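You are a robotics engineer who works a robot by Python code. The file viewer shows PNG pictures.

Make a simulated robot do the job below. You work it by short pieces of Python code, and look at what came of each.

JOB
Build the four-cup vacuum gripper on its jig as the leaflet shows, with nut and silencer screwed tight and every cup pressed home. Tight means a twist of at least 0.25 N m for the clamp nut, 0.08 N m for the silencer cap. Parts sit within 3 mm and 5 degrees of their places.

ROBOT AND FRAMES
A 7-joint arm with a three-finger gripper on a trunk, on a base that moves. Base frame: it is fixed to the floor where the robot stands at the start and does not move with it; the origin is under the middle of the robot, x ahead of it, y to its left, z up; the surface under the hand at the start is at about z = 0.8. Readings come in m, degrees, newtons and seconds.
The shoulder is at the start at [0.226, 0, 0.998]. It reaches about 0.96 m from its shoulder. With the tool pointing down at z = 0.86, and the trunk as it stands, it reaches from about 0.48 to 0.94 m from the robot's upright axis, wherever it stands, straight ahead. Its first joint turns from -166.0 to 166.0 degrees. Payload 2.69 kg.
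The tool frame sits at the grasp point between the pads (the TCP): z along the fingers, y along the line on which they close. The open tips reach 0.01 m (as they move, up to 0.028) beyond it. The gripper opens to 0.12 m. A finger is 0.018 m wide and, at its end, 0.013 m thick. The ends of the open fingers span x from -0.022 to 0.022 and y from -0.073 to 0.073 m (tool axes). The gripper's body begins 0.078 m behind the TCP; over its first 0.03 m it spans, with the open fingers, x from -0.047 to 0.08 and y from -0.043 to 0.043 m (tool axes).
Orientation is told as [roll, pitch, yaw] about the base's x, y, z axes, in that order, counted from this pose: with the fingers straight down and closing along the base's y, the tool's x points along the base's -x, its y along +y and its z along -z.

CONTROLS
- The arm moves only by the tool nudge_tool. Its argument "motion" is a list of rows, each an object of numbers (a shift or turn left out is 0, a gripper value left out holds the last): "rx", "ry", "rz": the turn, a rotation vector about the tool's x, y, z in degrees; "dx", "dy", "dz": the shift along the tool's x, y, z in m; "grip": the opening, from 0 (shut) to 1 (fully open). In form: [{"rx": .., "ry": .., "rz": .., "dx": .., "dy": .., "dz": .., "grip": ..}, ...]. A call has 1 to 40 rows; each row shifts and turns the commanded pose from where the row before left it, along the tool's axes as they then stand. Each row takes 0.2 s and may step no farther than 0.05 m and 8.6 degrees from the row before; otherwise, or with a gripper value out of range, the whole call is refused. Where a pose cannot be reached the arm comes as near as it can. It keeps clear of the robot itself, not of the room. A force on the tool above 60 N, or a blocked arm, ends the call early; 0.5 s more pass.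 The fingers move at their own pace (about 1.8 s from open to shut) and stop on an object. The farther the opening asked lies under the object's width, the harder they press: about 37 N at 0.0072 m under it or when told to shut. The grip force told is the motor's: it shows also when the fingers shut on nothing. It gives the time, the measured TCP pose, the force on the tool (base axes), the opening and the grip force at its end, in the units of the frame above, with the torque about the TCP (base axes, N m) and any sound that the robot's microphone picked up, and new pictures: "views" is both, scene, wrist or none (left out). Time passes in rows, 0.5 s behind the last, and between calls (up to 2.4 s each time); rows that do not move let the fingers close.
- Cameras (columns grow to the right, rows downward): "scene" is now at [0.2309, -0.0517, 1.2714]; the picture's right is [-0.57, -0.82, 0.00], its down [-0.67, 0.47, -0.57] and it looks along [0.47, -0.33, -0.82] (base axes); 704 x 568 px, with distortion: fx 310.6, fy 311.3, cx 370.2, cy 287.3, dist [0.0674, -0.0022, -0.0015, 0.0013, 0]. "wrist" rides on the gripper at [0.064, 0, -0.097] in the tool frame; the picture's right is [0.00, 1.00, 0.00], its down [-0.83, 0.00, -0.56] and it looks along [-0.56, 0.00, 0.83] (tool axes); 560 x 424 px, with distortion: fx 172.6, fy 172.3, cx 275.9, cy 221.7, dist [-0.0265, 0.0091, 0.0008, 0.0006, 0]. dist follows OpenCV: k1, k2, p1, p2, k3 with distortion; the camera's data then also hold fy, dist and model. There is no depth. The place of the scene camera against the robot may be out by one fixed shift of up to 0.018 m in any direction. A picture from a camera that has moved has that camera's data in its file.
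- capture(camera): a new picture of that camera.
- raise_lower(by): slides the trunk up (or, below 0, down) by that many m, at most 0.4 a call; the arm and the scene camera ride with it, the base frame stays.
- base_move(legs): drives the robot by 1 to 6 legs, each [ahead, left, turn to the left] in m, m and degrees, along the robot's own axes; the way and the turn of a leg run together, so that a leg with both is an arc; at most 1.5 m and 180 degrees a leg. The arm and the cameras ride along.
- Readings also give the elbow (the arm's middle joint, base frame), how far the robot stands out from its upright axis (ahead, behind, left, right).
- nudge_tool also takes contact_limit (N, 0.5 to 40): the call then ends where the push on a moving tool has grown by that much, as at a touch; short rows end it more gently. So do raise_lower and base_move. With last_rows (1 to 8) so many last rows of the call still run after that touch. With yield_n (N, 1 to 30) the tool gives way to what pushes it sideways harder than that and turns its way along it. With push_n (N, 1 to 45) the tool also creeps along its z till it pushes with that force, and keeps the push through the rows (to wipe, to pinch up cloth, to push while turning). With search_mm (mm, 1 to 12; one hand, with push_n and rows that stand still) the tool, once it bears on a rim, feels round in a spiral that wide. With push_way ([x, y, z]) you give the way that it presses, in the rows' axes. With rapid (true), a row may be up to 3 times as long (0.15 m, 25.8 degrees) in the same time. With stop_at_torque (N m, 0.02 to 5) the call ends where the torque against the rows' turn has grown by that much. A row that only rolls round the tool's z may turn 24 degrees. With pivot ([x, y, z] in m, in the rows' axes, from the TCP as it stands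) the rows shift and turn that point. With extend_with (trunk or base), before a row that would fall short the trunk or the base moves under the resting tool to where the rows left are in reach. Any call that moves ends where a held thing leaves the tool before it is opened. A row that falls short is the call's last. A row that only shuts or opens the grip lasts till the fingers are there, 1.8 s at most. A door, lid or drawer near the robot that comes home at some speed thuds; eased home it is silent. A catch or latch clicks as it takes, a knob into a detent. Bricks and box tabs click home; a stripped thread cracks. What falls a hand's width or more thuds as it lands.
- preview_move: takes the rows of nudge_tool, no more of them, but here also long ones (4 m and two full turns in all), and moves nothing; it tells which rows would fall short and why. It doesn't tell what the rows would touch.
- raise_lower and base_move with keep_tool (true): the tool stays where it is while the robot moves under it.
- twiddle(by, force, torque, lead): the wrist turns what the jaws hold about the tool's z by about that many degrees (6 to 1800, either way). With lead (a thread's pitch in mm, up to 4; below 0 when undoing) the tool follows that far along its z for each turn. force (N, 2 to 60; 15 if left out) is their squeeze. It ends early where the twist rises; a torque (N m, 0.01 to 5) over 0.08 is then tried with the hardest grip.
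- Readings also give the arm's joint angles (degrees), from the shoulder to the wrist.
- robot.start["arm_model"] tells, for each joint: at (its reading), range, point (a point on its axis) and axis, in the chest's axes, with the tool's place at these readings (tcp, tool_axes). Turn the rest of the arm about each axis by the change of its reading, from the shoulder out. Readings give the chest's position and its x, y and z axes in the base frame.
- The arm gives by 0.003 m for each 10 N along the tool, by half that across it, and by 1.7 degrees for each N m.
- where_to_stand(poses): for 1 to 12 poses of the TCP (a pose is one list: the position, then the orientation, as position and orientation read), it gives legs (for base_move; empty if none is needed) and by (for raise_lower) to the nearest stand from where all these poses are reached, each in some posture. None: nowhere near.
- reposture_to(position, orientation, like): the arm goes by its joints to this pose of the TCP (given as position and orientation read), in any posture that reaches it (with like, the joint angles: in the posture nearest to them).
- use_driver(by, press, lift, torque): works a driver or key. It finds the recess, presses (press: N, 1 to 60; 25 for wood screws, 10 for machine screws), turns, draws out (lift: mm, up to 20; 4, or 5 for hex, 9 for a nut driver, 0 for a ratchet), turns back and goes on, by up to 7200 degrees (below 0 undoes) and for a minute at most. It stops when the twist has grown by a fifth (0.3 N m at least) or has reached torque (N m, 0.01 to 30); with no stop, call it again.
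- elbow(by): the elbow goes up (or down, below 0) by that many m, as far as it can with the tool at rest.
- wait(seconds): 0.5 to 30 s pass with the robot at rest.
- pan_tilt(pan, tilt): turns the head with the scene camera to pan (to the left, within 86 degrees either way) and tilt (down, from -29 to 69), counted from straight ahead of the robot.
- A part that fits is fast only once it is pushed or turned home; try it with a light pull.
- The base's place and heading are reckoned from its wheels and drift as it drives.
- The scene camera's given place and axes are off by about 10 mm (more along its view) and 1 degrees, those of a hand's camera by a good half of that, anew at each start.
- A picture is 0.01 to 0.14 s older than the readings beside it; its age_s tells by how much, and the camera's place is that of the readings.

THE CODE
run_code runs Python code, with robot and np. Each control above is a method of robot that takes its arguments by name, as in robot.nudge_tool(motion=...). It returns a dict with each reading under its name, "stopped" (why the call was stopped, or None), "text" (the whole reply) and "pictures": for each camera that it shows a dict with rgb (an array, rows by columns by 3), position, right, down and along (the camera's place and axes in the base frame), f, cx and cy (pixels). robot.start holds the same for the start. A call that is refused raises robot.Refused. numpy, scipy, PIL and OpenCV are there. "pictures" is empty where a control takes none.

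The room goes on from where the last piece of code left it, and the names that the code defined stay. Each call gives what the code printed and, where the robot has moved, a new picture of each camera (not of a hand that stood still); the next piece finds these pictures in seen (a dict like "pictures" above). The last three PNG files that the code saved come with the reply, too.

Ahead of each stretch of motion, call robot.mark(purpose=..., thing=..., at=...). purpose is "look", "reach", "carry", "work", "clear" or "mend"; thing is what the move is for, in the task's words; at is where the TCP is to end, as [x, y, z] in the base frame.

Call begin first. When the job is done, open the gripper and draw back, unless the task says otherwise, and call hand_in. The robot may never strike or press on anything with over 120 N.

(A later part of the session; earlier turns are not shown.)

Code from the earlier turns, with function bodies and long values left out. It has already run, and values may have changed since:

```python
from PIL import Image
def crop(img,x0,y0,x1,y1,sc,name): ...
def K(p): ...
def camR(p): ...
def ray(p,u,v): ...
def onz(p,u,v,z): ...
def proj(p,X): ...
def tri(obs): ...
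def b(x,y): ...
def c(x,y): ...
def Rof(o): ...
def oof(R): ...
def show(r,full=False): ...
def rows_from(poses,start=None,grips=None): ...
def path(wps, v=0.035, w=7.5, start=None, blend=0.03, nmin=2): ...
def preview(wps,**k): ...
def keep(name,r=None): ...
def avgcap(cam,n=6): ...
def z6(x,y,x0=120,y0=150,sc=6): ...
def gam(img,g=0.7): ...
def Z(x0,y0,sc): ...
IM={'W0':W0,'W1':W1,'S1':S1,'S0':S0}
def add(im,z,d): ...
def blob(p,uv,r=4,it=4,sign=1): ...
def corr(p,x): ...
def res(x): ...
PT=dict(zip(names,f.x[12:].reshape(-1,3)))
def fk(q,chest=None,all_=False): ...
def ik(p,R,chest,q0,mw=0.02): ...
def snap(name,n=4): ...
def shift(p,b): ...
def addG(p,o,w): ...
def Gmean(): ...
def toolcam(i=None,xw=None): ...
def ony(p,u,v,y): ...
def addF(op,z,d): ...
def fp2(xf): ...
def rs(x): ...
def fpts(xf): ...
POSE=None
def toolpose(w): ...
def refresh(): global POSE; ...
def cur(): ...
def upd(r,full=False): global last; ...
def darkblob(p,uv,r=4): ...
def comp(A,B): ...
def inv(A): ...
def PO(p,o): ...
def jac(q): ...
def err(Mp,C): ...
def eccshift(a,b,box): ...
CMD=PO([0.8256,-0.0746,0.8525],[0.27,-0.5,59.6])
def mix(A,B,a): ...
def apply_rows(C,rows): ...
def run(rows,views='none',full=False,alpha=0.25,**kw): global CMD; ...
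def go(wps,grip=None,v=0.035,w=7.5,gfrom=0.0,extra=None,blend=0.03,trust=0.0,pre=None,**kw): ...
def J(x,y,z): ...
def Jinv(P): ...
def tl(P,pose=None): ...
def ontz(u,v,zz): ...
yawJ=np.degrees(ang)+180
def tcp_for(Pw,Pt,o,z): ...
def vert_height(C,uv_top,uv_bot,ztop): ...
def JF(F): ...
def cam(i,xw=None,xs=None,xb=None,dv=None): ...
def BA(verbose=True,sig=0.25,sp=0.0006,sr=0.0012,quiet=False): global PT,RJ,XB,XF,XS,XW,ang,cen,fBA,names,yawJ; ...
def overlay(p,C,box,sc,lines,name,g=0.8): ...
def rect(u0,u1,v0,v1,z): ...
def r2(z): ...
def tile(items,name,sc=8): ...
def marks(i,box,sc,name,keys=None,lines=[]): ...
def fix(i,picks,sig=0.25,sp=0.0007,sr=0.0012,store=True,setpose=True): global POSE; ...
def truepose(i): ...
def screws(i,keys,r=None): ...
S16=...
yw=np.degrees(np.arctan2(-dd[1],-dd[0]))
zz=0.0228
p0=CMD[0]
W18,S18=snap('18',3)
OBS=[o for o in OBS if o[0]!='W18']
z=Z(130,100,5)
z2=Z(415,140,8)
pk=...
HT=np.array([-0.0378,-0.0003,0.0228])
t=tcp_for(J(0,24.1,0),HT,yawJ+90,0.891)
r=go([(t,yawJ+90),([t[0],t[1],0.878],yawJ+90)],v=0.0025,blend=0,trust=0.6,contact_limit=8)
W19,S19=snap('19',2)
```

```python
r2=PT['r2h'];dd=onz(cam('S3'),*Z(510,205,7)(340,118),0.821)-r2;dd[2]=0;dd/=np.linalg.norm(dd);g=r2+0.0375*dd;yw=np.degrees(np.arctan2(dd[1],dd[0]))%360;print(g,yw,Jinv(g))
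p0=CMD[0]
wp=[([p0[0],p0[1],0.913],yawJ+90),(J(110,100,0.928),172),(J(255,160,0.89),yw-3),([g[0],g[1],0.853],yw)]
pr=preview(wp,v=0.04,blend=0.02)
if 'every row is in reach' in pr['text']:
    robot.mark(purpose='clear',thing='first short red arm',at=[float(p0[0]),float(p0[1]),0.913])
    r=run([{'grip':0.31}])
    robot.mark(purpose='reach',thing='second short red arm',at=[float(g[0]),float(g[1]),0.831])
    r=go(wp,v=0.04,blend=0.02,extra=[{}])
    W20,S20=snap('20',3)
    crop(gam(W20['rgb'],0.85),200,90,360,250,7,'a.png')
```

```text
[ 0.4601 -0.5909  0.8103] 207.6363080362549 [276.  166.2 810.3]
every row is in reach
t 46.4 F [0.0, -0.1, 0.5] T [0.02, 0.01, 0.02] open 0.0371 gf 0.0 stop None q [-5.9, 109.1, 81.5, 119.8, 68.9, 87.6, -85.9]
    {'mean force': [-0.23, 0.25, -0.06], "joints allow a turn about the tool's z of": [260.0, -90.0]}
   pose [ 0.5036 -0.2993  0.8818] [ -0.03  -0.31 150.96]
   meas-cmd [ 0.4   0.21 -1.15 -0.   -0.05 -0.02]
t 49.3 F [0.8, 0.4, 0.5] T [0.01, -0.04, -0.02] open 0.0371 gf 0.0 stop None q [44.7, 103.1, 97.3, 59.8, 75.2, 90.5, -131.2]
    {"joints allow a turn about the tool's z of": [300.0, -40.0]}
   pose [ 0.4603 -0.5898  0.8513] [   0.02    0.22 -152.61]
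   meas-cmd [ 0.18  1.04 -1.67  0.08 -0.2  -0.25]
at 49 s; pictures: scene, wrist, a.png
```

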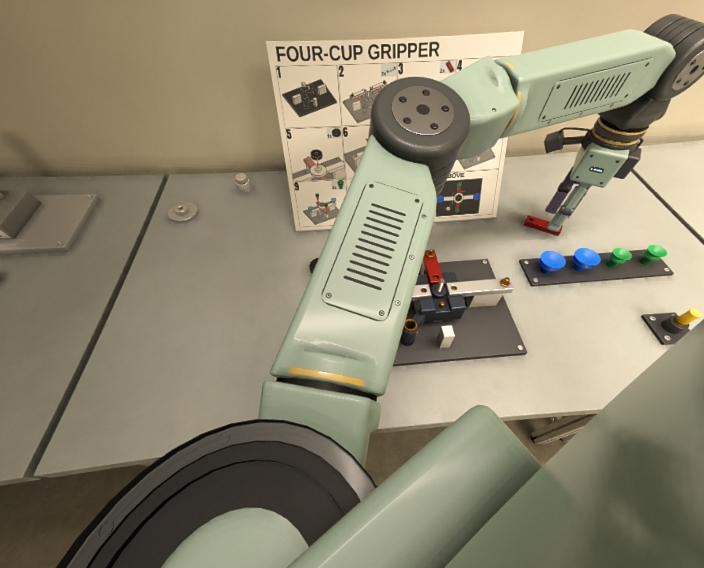

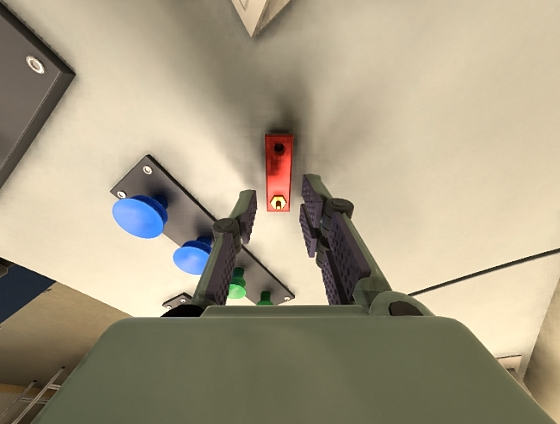

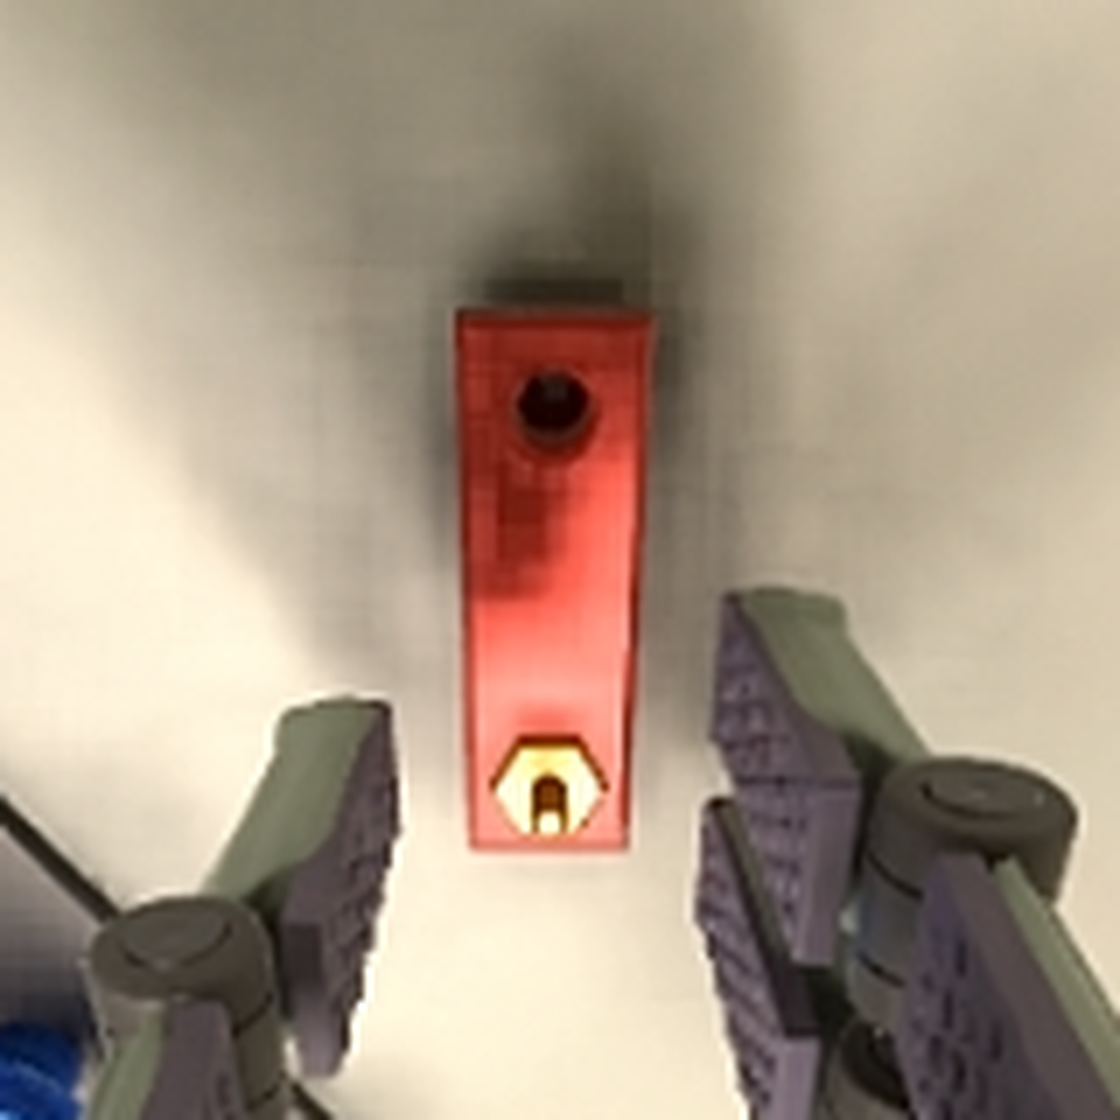

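```python
z=Z(200,90,7);C=cam('W20');Q={}
for k,xy,zz in [('hole',(553,410),.810),('c1',(455,313),.810),('c2',(657,315),.810),('c3',(470,850),.810),('c4',(630,851),.810),('barb',(549,821),.8215)]:
    Q[k]=X=onz(C,*z(*xy),zz); print(k,X,np.round(tl(X)*1e3,1))
dd=-(Q['c1']+Q['c2']-Q['c3']-Q['c4']);dd/=np.linalg.norm(dd);yw=np.degrees(np.arctan2(dd[1],dd[0]));g=Q['hole']+0.0378*dd;print(g,yw)
r=go([([g[0],g[1],0.8322],yw)],v=0.008,trust=0.4,contact_limit=6)
if not r['stopped']: r=run([{'grip':0.10},{}])
W21,S21=snap('21',3)
crop(gam(W21['rgb'],0.8),210,110,350,250,8,'a.png')
crop(gam(W20['rgb'],0.8),95,145,305,315,6,'b.png')
crop(gam(W21['rgb'],0.8),65,145,305,315,6,'c.png')
```

```text
hole [ 0.4948 -0.572   0.81  ] [38.7  0.  41.5]
c1 [ 0.4988 -0.5578  0.81  ] [ 48.8 -10.7  41.5]
c2 [ 0.5087 -0.5776  0.81  ] [48.5 11.3 41.5]
c3 [ 0.4384 -0.5884  0.81  ] [-18.9 -11.4  41.3]
c4 [ 0.4484 -0.6083  0.81  ] [-19.2  10.9  41.3]
barb [ 0.453  -0.5931  0.8215] [-8.1 -0.5 29.8]
[ 0.4611 -0.5891  0.81  ] -153.07185683673688
t 50.8 F [0.3, 0.1, -0.7] T [0.0, -0.02, 0.04] open 0.0371 gf 0.0 stop None q [44.3, 101.8, 98.0, 60.9, 76.0, 89.0, -131.1]
    {"joints allow a turn about the tool's z of": [300.0, -40.0]}
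   pose [ 0.4616 -0.589   0.8322] [   0.02    0.13 -153.17]
   meas-cmd [ 0.62  0.46 -0.47  0.07 -0.18 -0.18]
t 52.0 F [1.0, 0.6, -0.1] T [0.03, -0.01, -0.01] open 0.022 gf 32.9 stop None q [44.3, 101.8, 98.0, 60.9, 76.0, 89.0, -131.1]
    {'mean force': [0.31, -0.27, 0.13], "joints allow a turn about the tool's z of": [300.0, -40.0]}
   pose [ 0.4618 -0.5889  0.8322] [   0.02    0.13 -153.17]
   meas-cmd [ 0.58  0.43 -0.35  0.05 -0.14 -0.12]
at 52 s; pictures: scene, wrist, a.png, b.png, c.png
```

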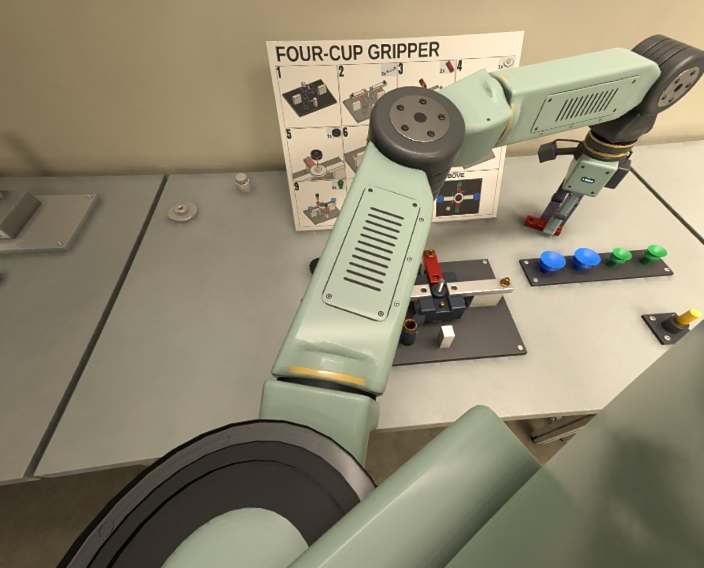

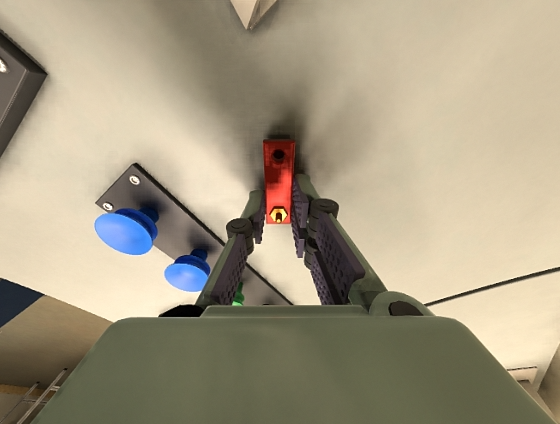

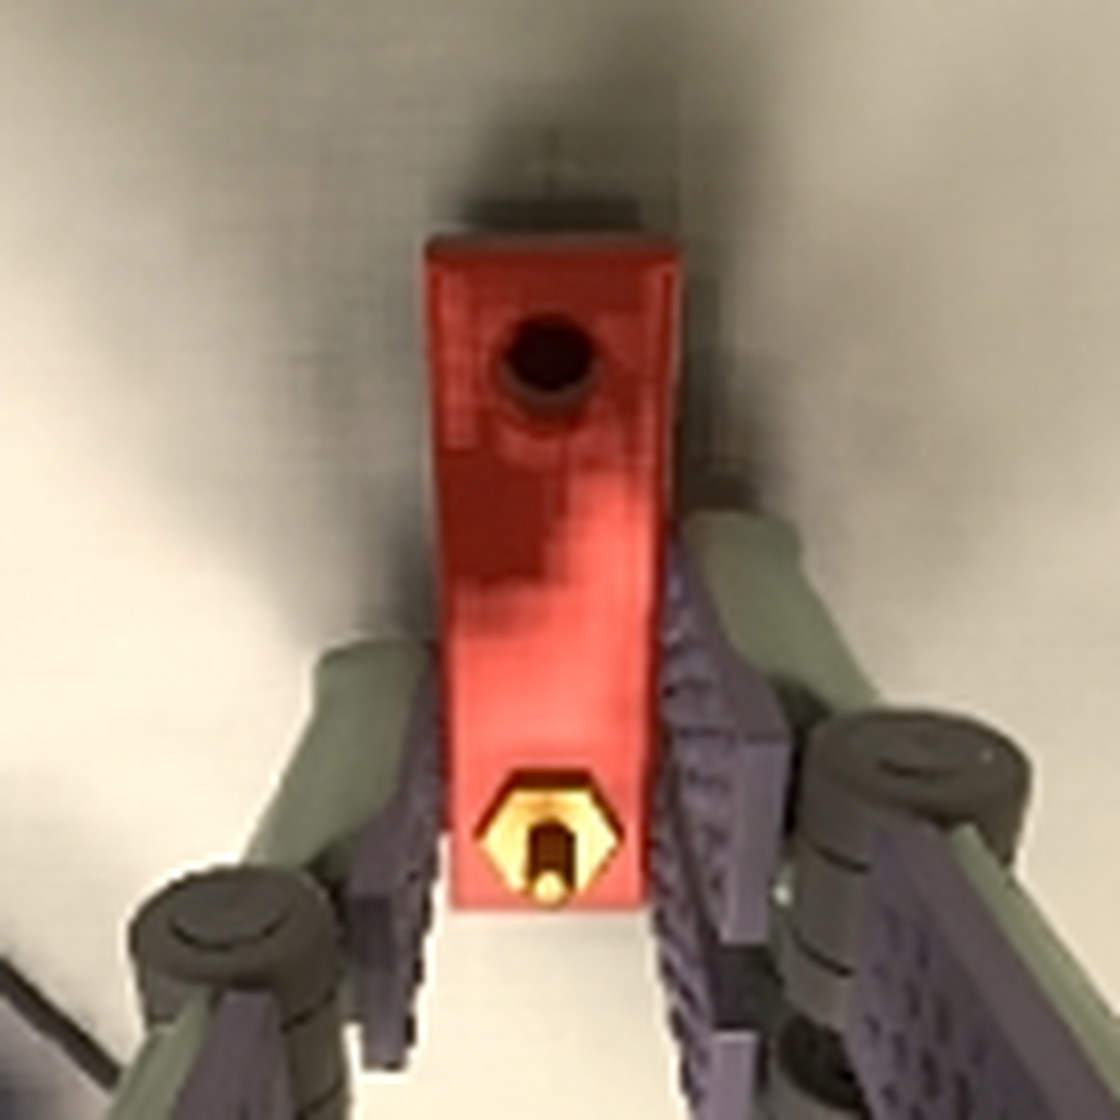

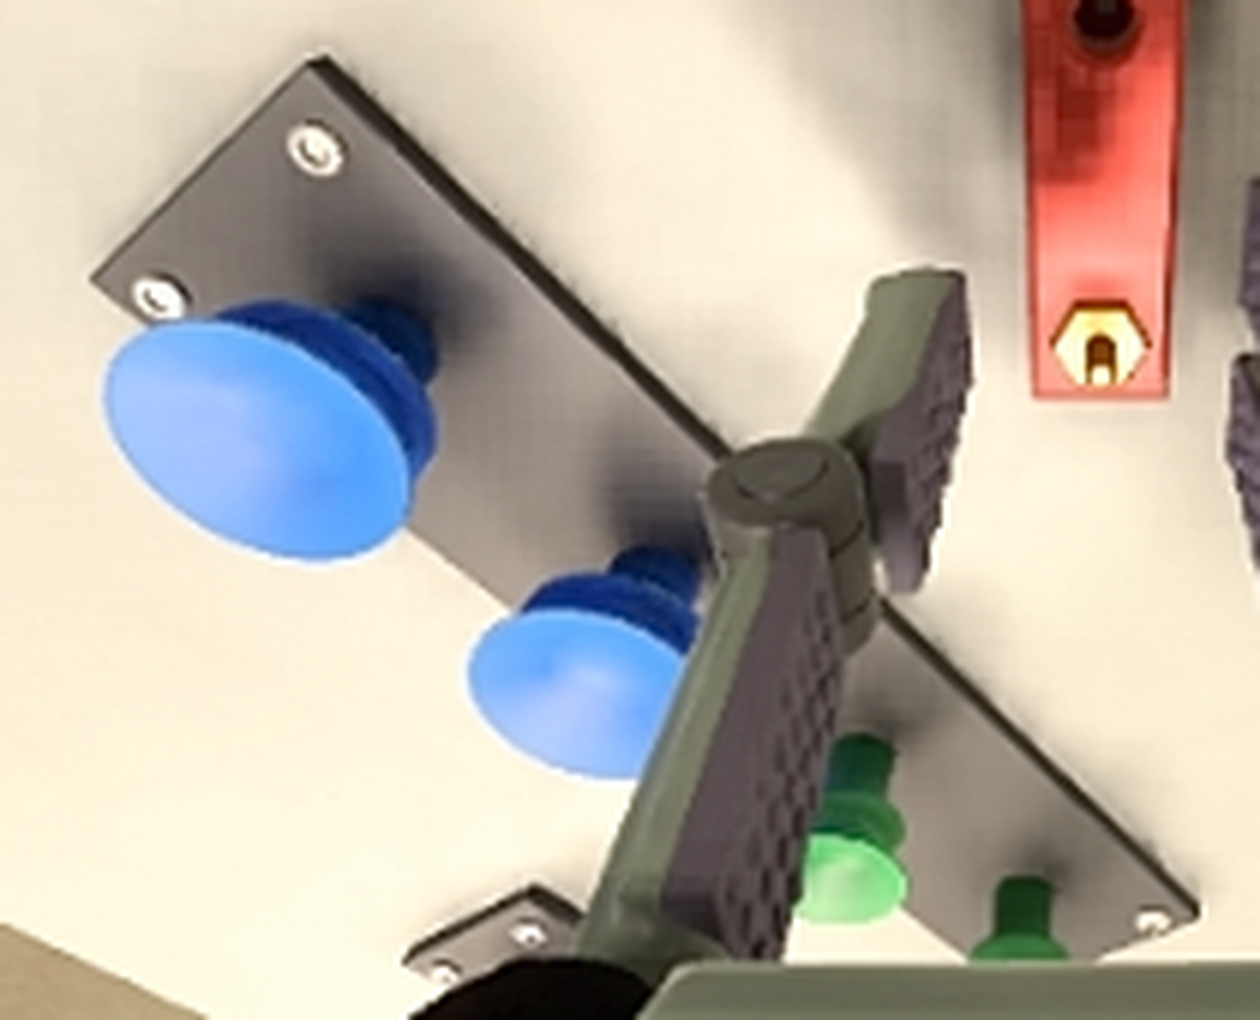

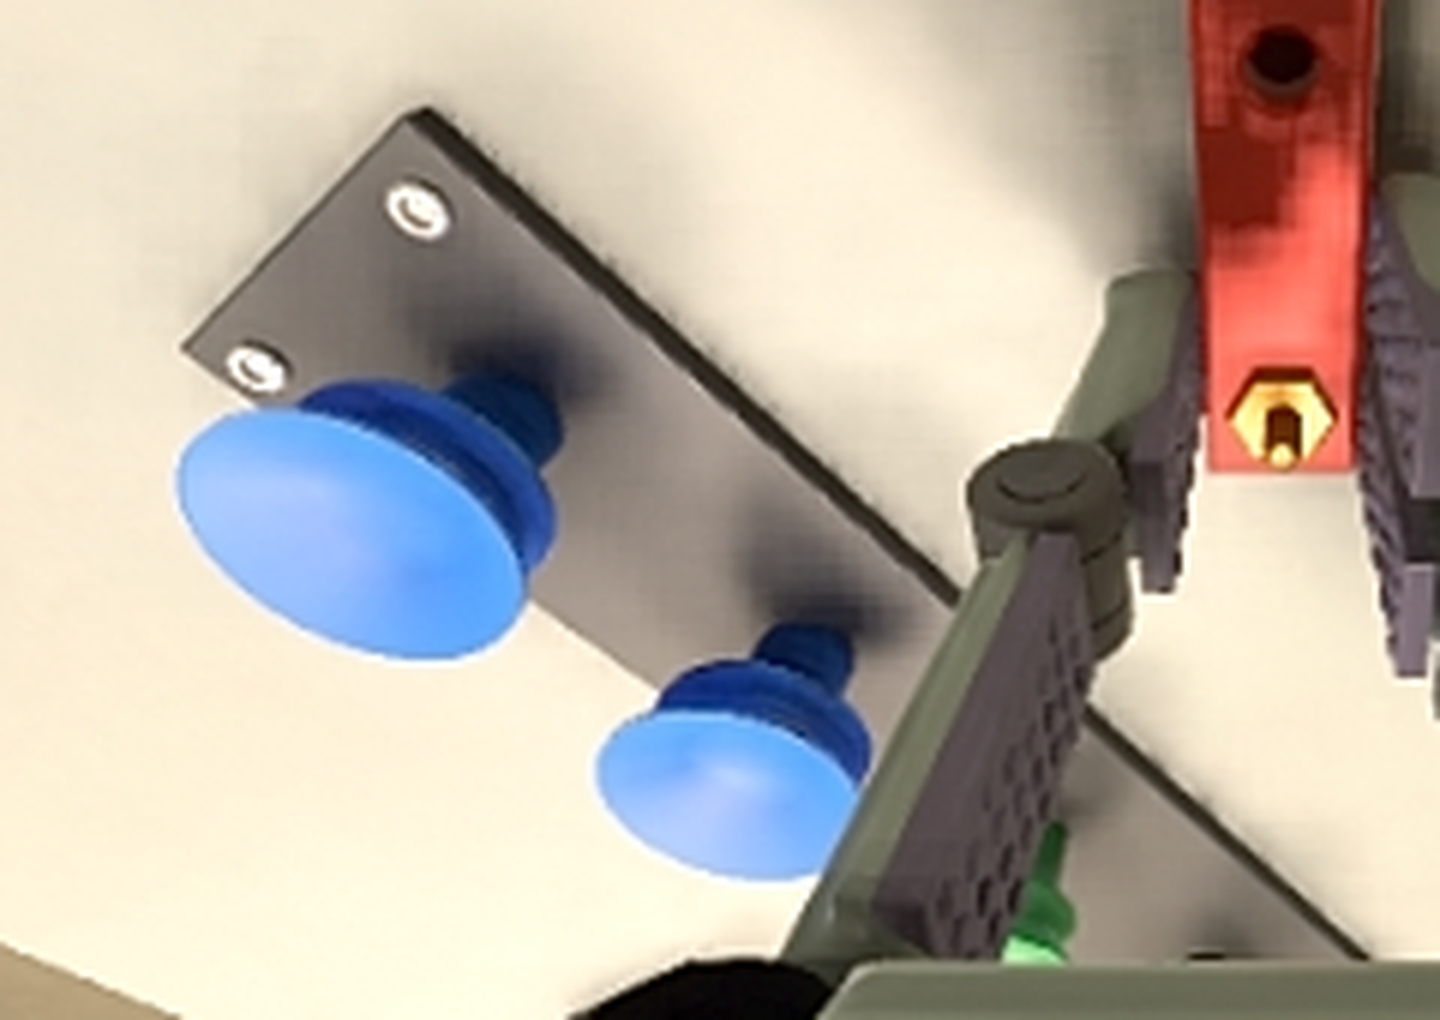

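```python
add('W20',Z(95,145,6),dict(cFL=(315,148),cNL=(160,297),yFL=(528,934),cFR=(1152,921)));add('W21',Z(65,145,6),dict(cFL=(417,208),cNL=(257,368)))
z=Z(210,110,8);zz=0.0222
for k,xy,dz in [('hole',(550,365),0),('c1',(424,245),0),('c2',(686,245),0),('c3',(451,910),0),('c4',(645,910),0),('barb',(549,886),-.0115)]: print(k,np.round(ontz(*z(*xy),zz+dz)*1e3,1),end=' ')
HT=ontz(*z(550,365),zz);print()
t=tcp_for(J(0,-24.1,0),HT,yawJ+90,0.897)
robot.mark(purpose='carry',thing='second short red arm',at=[float(t[0]),float(t[1]),0.882])
p0=CMD[0]
r=go([([p0[0],p0[1],0.86],206.9),(J(205,110,0.918),192),(J(90,5,0.938),168),(J(12,-58,0.93),yawJ+90+1),([t[0],t[1],0.912],yawJ+90),(t,yawJ+90)],v=0.04,blend=0.02,extra=[{}])
W22,S22=snap('22',3)
print(Jinv(POSE[0]+POSE[1]@HT))
marks('W22',(90,20,470,260),4,'a.png')
```

```text
hole [37.6 -0.4 22.2] c1 [ 47.4 -11.1  22.2] c2 [47.3 11.  22.2] c3 [-20.5 -11.3  22.2] c4 [-20.7  10.3  22.2] barb [-9.9 -0.5 10.7] 
t 55.1 F [-0.5, 0.1, -0.1] T [0.01, -0.01, -0.02] open 0.022 gf 33.2 stop None q [-3.4, 103.0, 69.1, 137.7, 66.0, 93.7, -108.5]
    {"joints allow a turn about the tool's z of": [280.0, -70.0]}
   pose [ 0.3938 -0.2398  0.8947] [  0.23   0.17 151.03]
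   meas-cmd [-0.92 -0.45 -2.31 -0.28 -0.04  0.08]
[  0.9 -24.6 872.6]
at 55 s; pictures: scene, wrist, a.png
```

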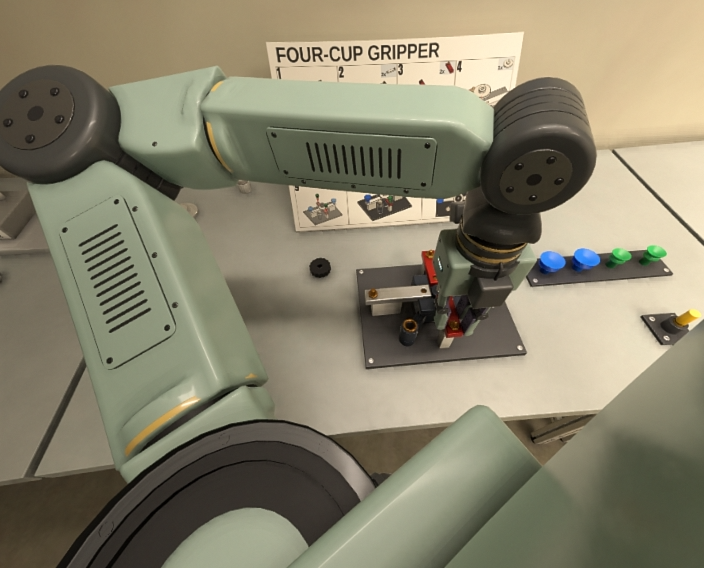

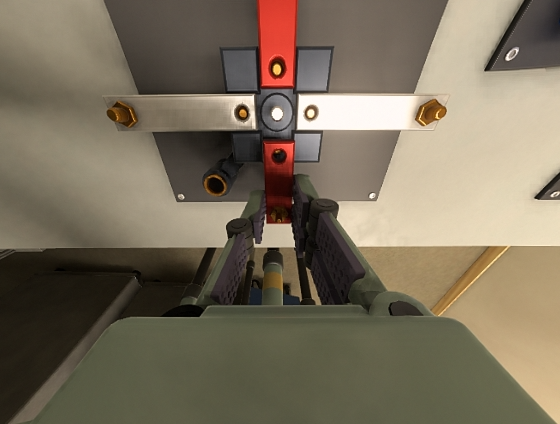

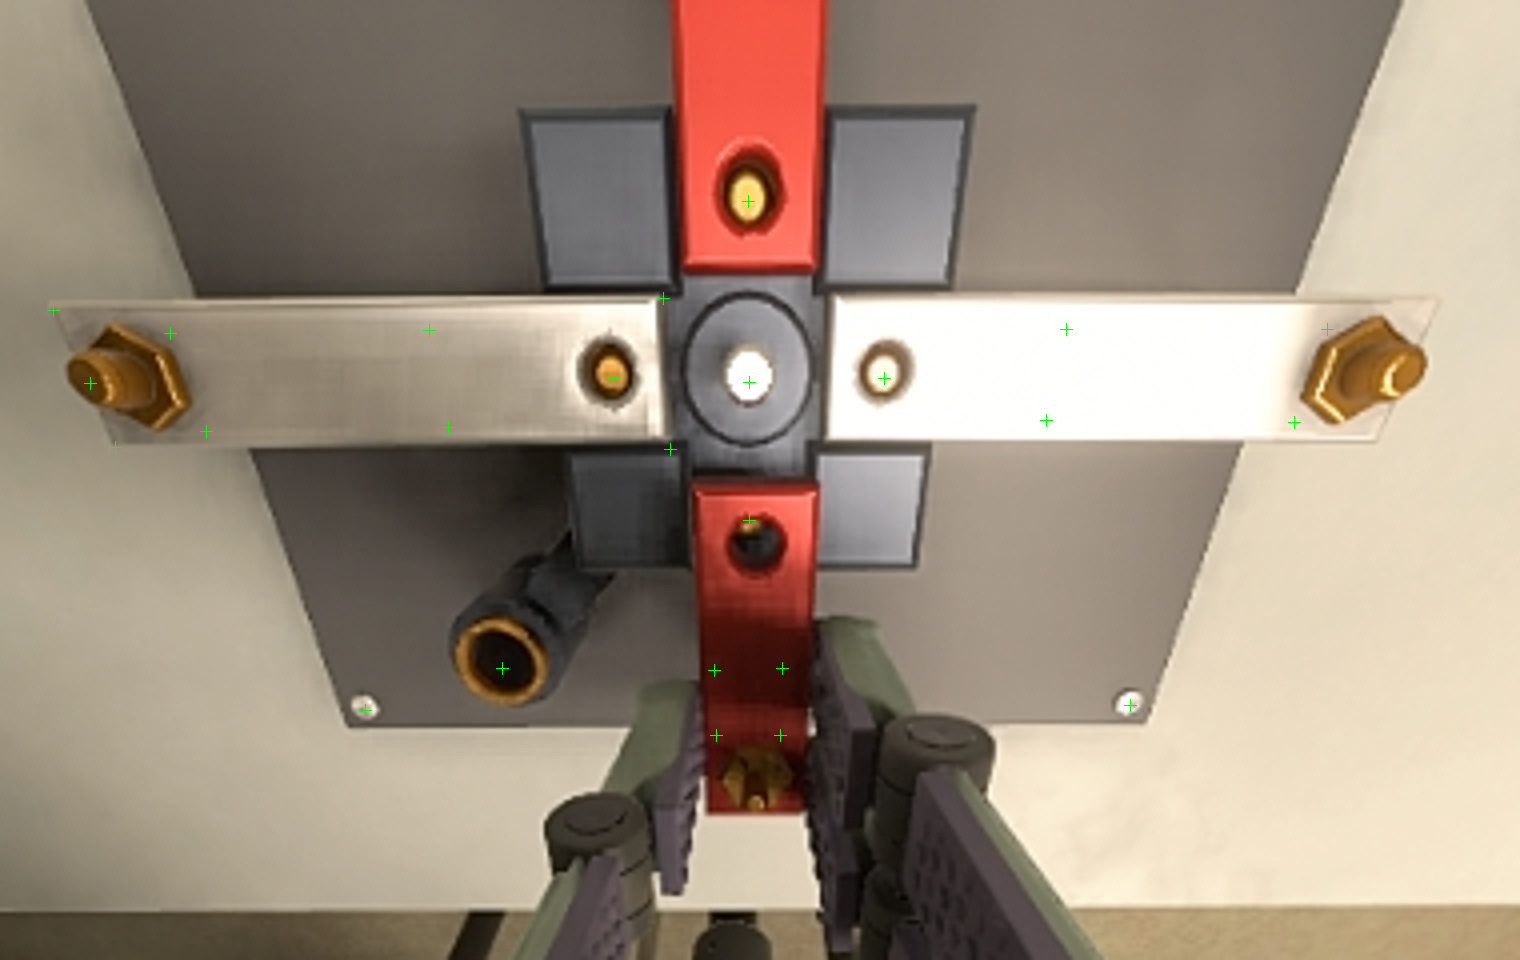

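```python
z=Z(90,20,4)
pk=dict(sNL=z(364,707),sNR=z(1129,702),pinF=z(747,195),pinL=z(611,373),pinR=z(883,372),stud=z(749,375),port=z(501,660),Lb=z(88,376),cNL=(512,54))
fix('W22',pk);add('W22',z,dict(Rb=(1403,374)))
HT=np.array([0.0375,-0.0002,0.0222])
print(Jinv(POSE[0]+POSE[1]@HT),oof(POSE[1]),Jinv(CMD[0]+CMD[1]@HT),oof(CMD[1]))
t=tcp_for(J(0,-24.1,0),HT,yawJ+90,0.891)
r=go([(t,yawJ+90),([t[0],t[1],0.877],yawJ+90)],v=0.0025,blend=0,trust=0.7,contact_limit=8)
print(JF(r['ft_force']),Jinv(POSE[0]+POSE[1]@HT))
W23,S23=snap('23',2)
crop(gam(W23['rgb'],0.8),190,30,370,250,6,'a.png')
```

```text
fix W22 [-0.88  0.14  0.49] [0.02 0.   0.06] res {'sNL': [0.1, -0.1], 'sNR': [0.0, 0.1], 'pinF': [0.1, -0.1], 'pinL': [0.2, -0.0], 'pinR': [0.1, 0.2], 'stud': [-0.3, 0.1], 'port': [0.0, 0.9], 'Lb': [-0.1, -0.0], 'cNL': [-0.2, -0.4]}
[  1.4 -25.6 873.1] [  0.21     0.1554 151.0939] [  0.4 -24.3 874.3] [  0.0563   0.0415 150.9781]
t 57.5 F [0.2, -0.1, 0.4] T [-0.07, -0.05, 0.0] open 0.022 gf 33.1 stop stopped in row 10: the force on the tool changed by as much as was asked; the commanded pose now lies on the row's line, as far along as the tool got q [-3.3, 102.6, 71.4, 138.2, 67.9, 92.9, -108.5]
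    {"joints allow a turn about the tool's z of": [280.0, -70.0], 'stopped in row 10': "the force on the tool changed by as much as was asked; the commanded pose now lies on the row's line, as far along as the tool got"}
   pose [ 0.3965 -0.2406  0.8835] [ -0.28   0.28 151.04]
[-0.   0.2  0.4] [  0.3 -21.9 861.4]
at 58 s; pictures: scene, wrist, a.png
```

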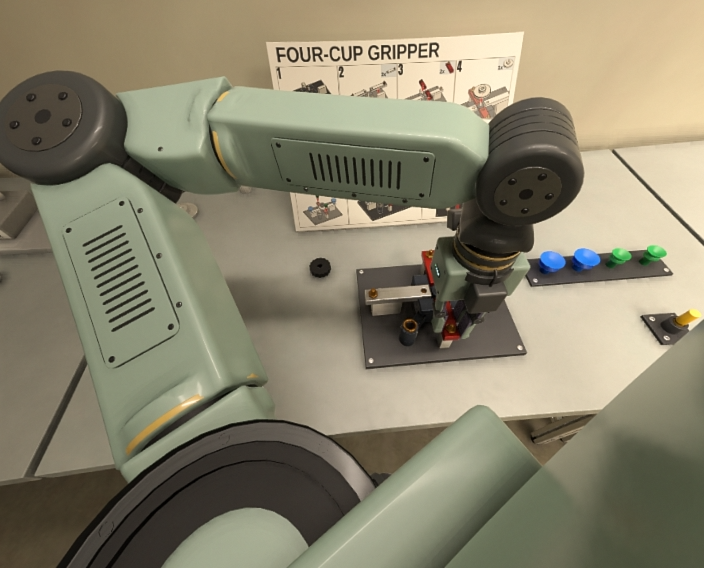

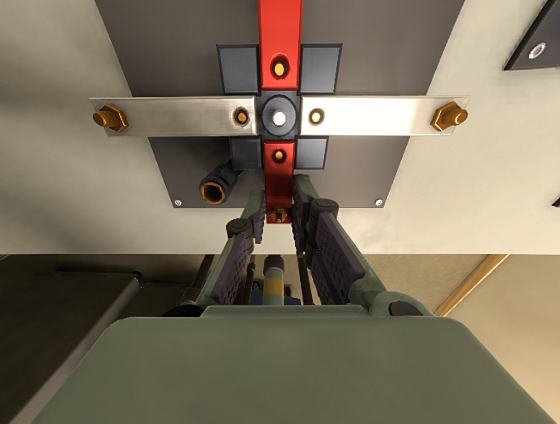

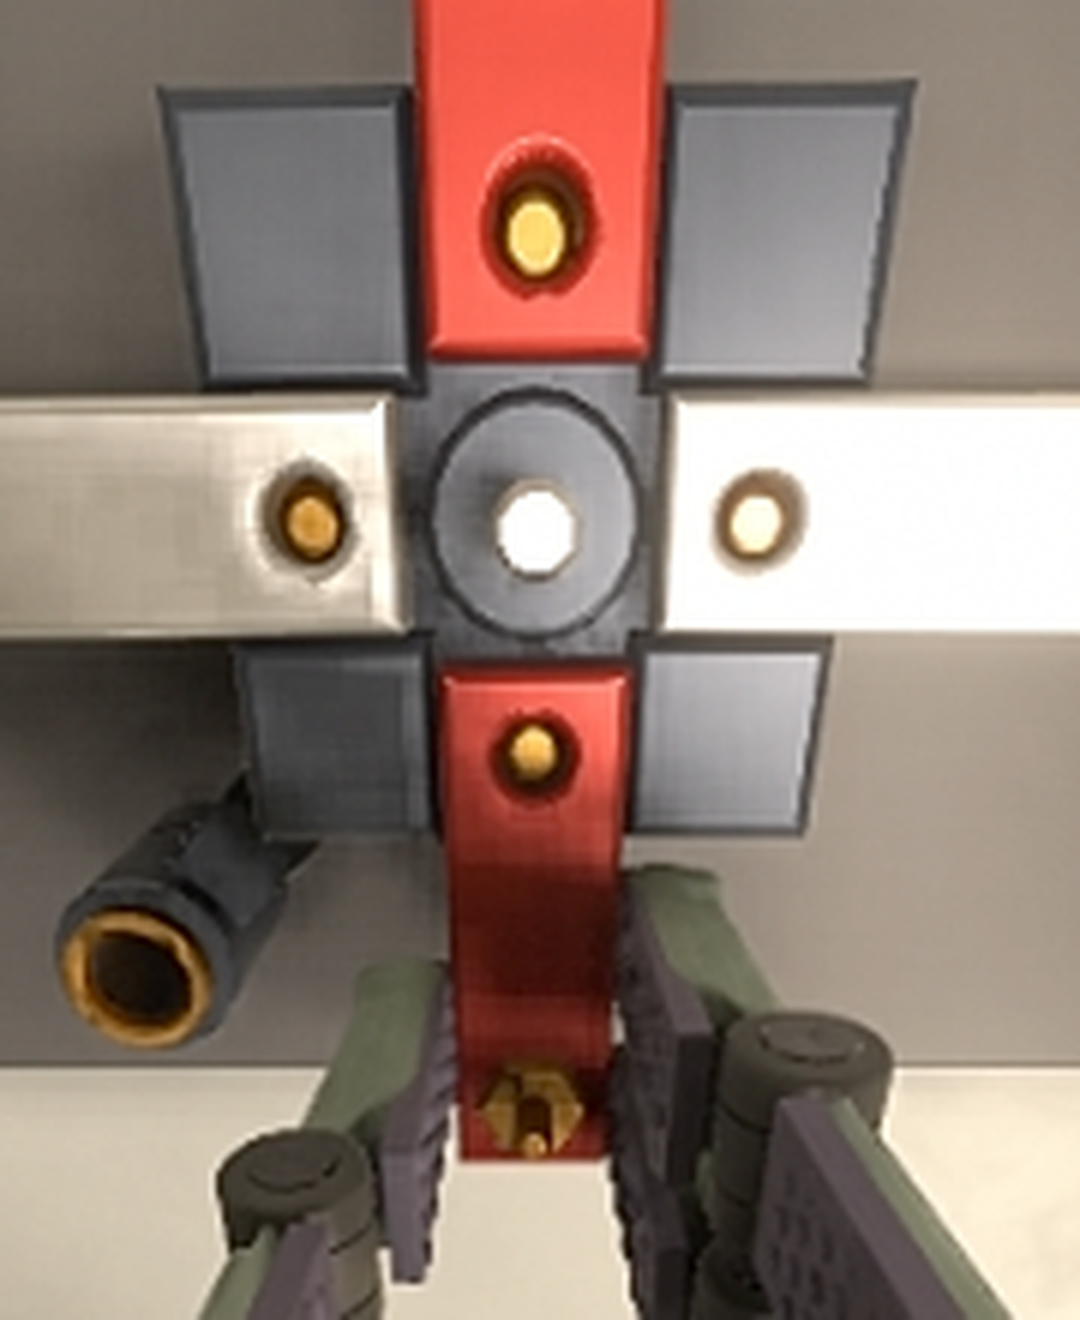

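```python
BA(['washh','captop','nut','port','stud','Lb','Rb','b1','b2','g1','g2','ytop','pinL','Lh','cFL','cNL','cNR','yFL','yNL','yNR'],quiet=True)
def circ(c,r,z,n=60): a=np.linspace(0,2*np.pi,n);return np.c_[c[0]+r*np.cos(a),c[1]+r*np.sin(a),np.full(n,z)]
def ovtile(items,lines,name,g=0.85,horiz=False):
    ims=[]
    for i,box,sc in items:
        overlay(IM[i],cam(i),box,sc,lines,'_t.png',g); ims.append(Image.open('_t.png').copy())
    import os; os.remove('_t.png')
    if horiz:
        out=Image.new('RGB',(sum(i.width for i in ims),max(i.height for i in ims)));x=0
        for i in ims: out.paste(i,(x,0));x+=i.width
    else:
        out=Image.new('RGB',(max(i.width for i in ims),sum(i.height for i in ims)));y=0
        for i in ims: out.paste(i,(0,y));y+=i.height
    out.save(name)
c=PT['washh'];ovtile([('W12',(105,250,170,295),12),('W13',(95,262,160,307),12)],[(circ(c,.025,.798),'lime'),(circ(c,.025,.804),'cyan'),(circ(c,.011,.804),'yellow'),(circ(c,.011,.814),'red')],'a.png')
c=PT['captop'];ovtile([('W7',(100,180,180,242),10),('W6',(115,175,195,232),10)],[(circ(c,.0125,.798),'lime'),(circ(c,.0125,.822),'cyan'),(circ(c,.0115,.831),'red')],'b.png')
c=PT['nut'];ovtile([('W18',(55,108,135,168),10),('W3',(245,90,315,147),10)],[(circ(c,.02,.798),'lime'),(circ(c,.02,.812),'cyan'),(circ(c,.004,.812),'red')],'c.png',0.6)
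```

```text
XW [-0.7273  2.0751 -7.1916] [ 0.0564 -0.266   0.4262] sd [0.1485 0.339  0.6009] [0.0545 0.0511 0.0527] 
XS [ 8.7566 10.7612  8.2273] [ 0.3829  0.5773 -0.1252] XB [ 0.3278  0.1838 -0.3675] 
XF [ 9.7382 28.0579 46.0244  8.6778  8.4884 13.0463  0.0539] frms 0.5143716965301742 cam in tool [  65.3146   -2.065  -103.9593]
[ 0.4493 -0.2688  0.8547] -118.98728589126117
Lb [ 0.5005 -0.178   0.8717] [-104.2    0.8  871.7]
Lh [ 0.4609 -0.2479  0.8585] [-23.9   0.1 858.5]
Rb [ 0.3993 -0.3596  0.8716] [103.7   0.3 871.6]
b1 [ 0.395  -0.4923  0.833 ] [221.8  60.9 833. ]
b2 [ 0.3657 -0.5428  0.8342] [280.3  59.7 834.2]
cFL [ 0.4263 -0.4776  0.8051] [193.8  81.1 805.1]
cNL [ 0.3894 -0.4572  0.8051] [193.9  38.9 805.1]
cNR [ 0.2768 -0.6607  0.805 ] [426.4  39.  805. ]
captop [ 0.9316 -0.1286  0.8307] [-356.3  354.   830.7]
g1 [ 0.3365 -0.5956  0.8339] [340.5  59.7 833.9]
g2 [ 0.3077 -0.648   0.8341] [400.3  59.9 834.1]
nut [ 0.6328 -0.152   0.814 ] [-191.1  103.9  814. ]
pinL [ 0.461  -0.2476  0.8549] [-24.2   0.  854.9]
port [ 0.4278 -0.194   0.8534] [-55.  -55.1 853.4]
stud [ 0.4494 -0.2687  0.8821] [ -0.1   0.  882.1]
washh [0.9248 0.0078 0.8141] [-472.4  281.9  814.1]
yFL [ 0.2365 -0.5428  0.805 ] [342.8 -53.4 805. ]
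yNL [ 0.2069 -0.5262  0.805 ] [342.6 -87.3 805. ]
yNR [ 0.1904 -0.556   0.805 ] [376.8 -87.3 805. ]
ytop [ 0.2132 -0.55    0.848 ] [360.4 -70.3 848. ]
at 58 s; pictures: a.png, b.png, c.png
```

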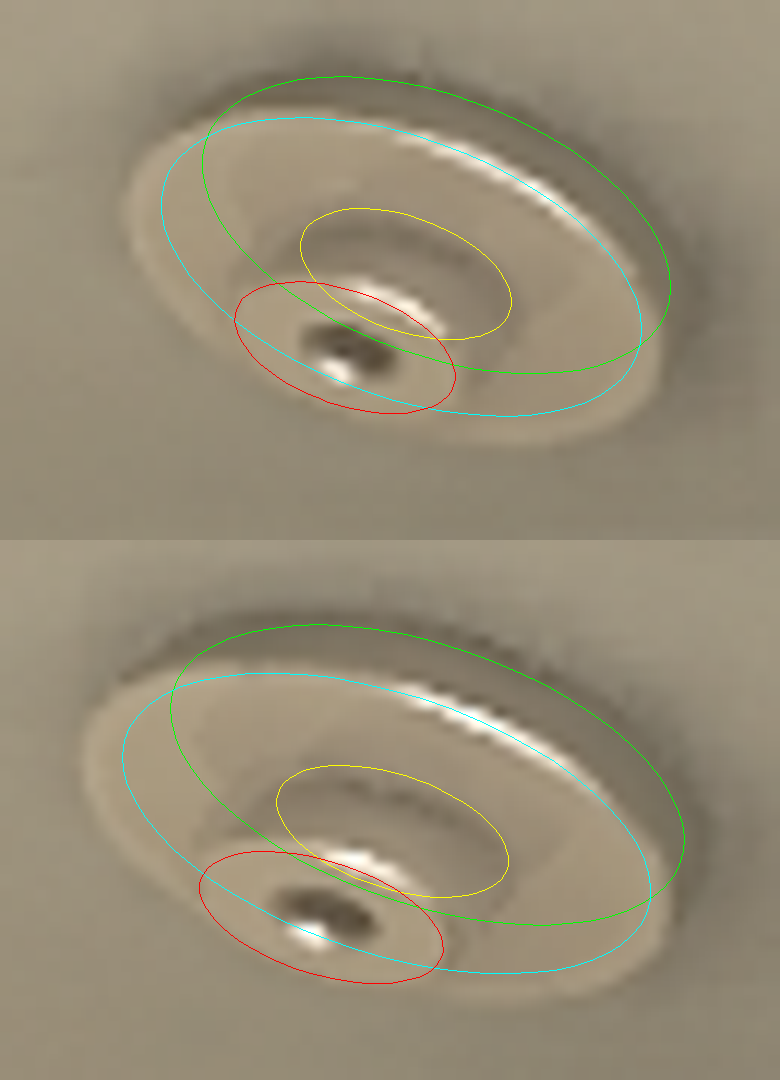

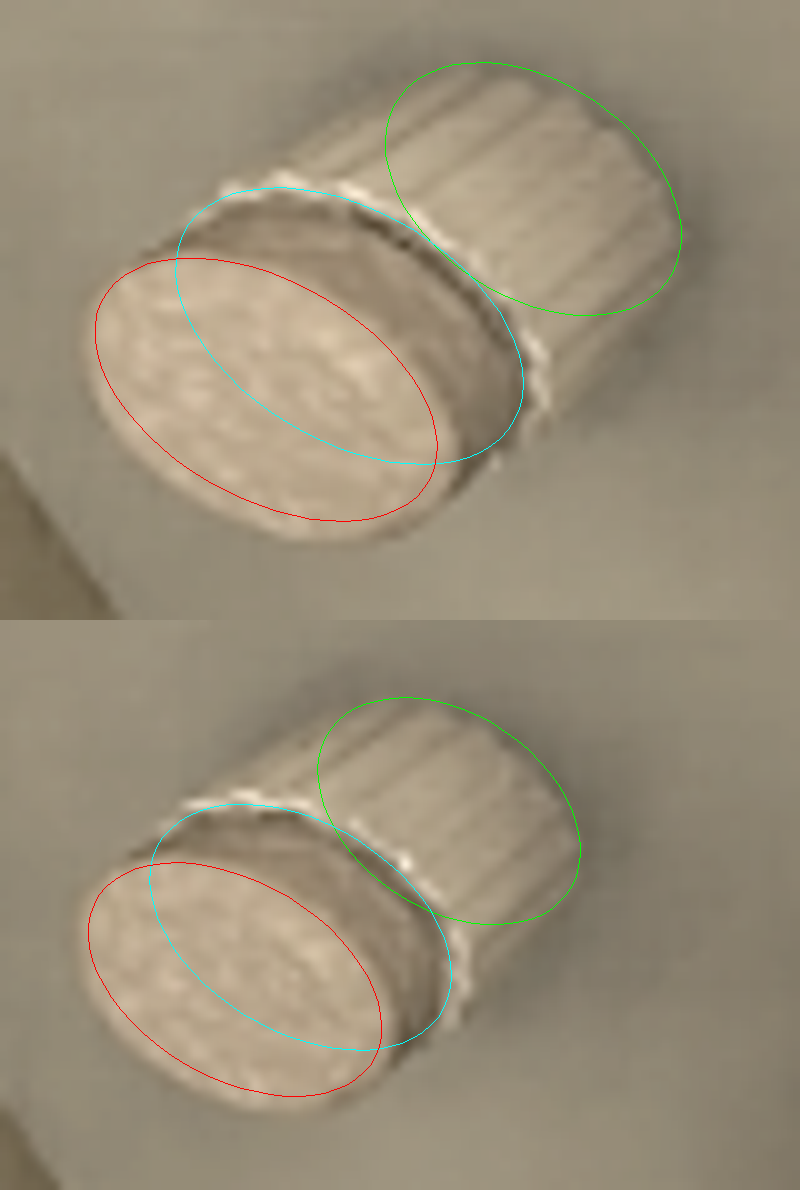

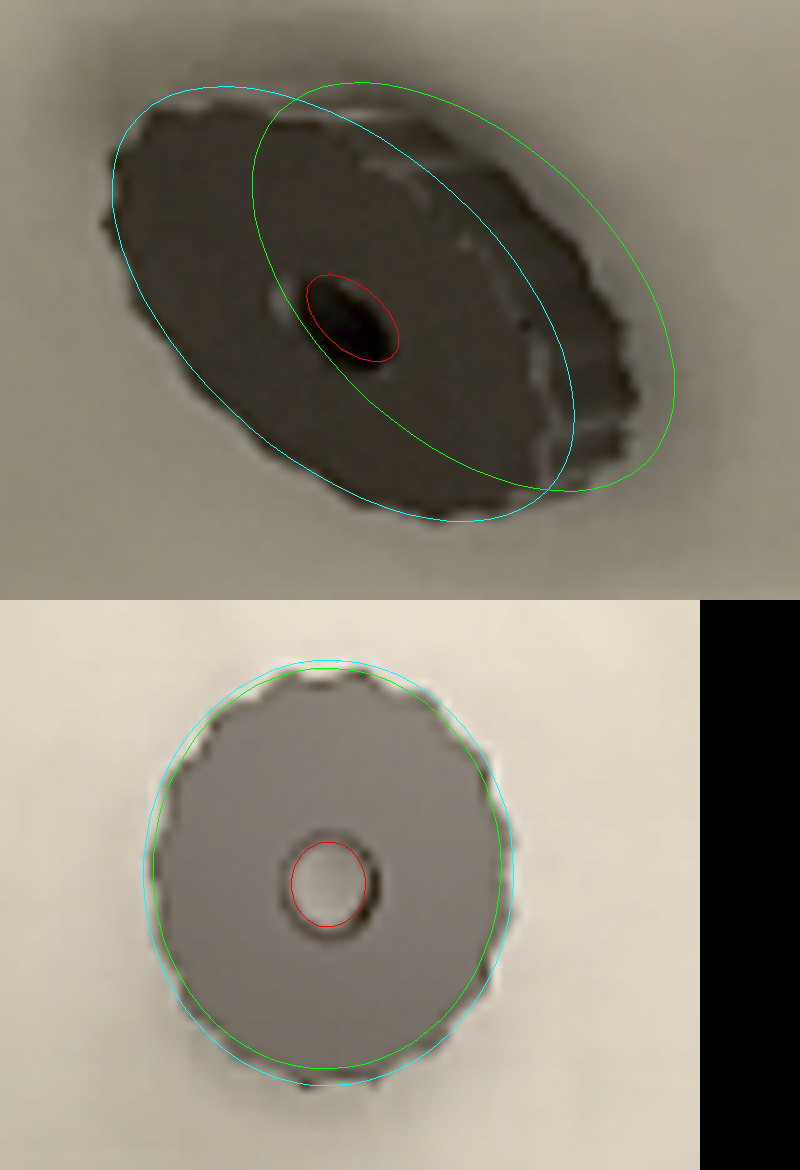

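```python
g=PT['washh']+[0.001,0.0005,0];yw=140
refresh();p0=CMD[0]
wp=[([p0[0],p0[1],0.915],yawJ+90),(J(-70,-25,0.935),149),(J(-330,150,0.915),143),([g[0]-0.012,g[1]-0.002,0.878],yw),([g[0],g[1],0.856],yw)]
pr=preview(wp,v=0.042,blend=0.02)
if 'every row is in reach' in pr['text']:
    robot.mark(purpose='clear',thing='second short red arm',at=[float(p0[0]),float(p0[1]),0.915])
    r=run([{'grip':0.31}])
    robot.mark(purpose='reach',thing='clamp washer',at=[float(g[0]),float(g[1]),0.836])
    r=go(wp,v=0.042,blend=0.02,extra=[{}])
    W24,S24=snap('24',3)
    c=PT['washh'];ovtile([('W24',(215,130,345,250),9)],[(circ(c,.028,.806),'cyan'),(circ(c,.012,.814),'red')],'a.png')
    crop(gam(S24['rgb'],0.8),360,240,525,360,8,'b.png')
```

```text
every row is in reach
t 58.3 F [0.3, 0.1, 0.2] T [-0.02, 0.01, 0.02] open 0.0373 gf 0.0 stop None q [-3.3, 102.6, 71.3, 138.3, 67.8, 92.8, -108.6]
    {'mean force': [0.52, -0.13, 0.18], "joints allow a turn about the tool's z of": [280.0, -70.0]}
   pose [ 0.3954 -0.2402  0.8827] [ -0.25   0.21 151.03]
   meas-cmd [-1.04  0.42 -0.72  0.01  0.08 -0.  ]
t 62.4 F [0.1, -0.1, 0.2] T [0.02, 0.0, 0.06] open 0.0373 gf 0.0 stop None q [-29.7, 97.0, 86.3, 64.4, 85.2, 96.7, 4.7]
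    {"joints allow a turn about the tool's z of": [160.0, -180.0]}
   pose [0.9248 0.0089 0.8523] [  0.02  -0.4  140.06]
   meas-cmd [-1.04  0.54 -3.69  0.24  0.32  0.06]
at 62 s; pictures: scene, wrist, a.png, b.png
```

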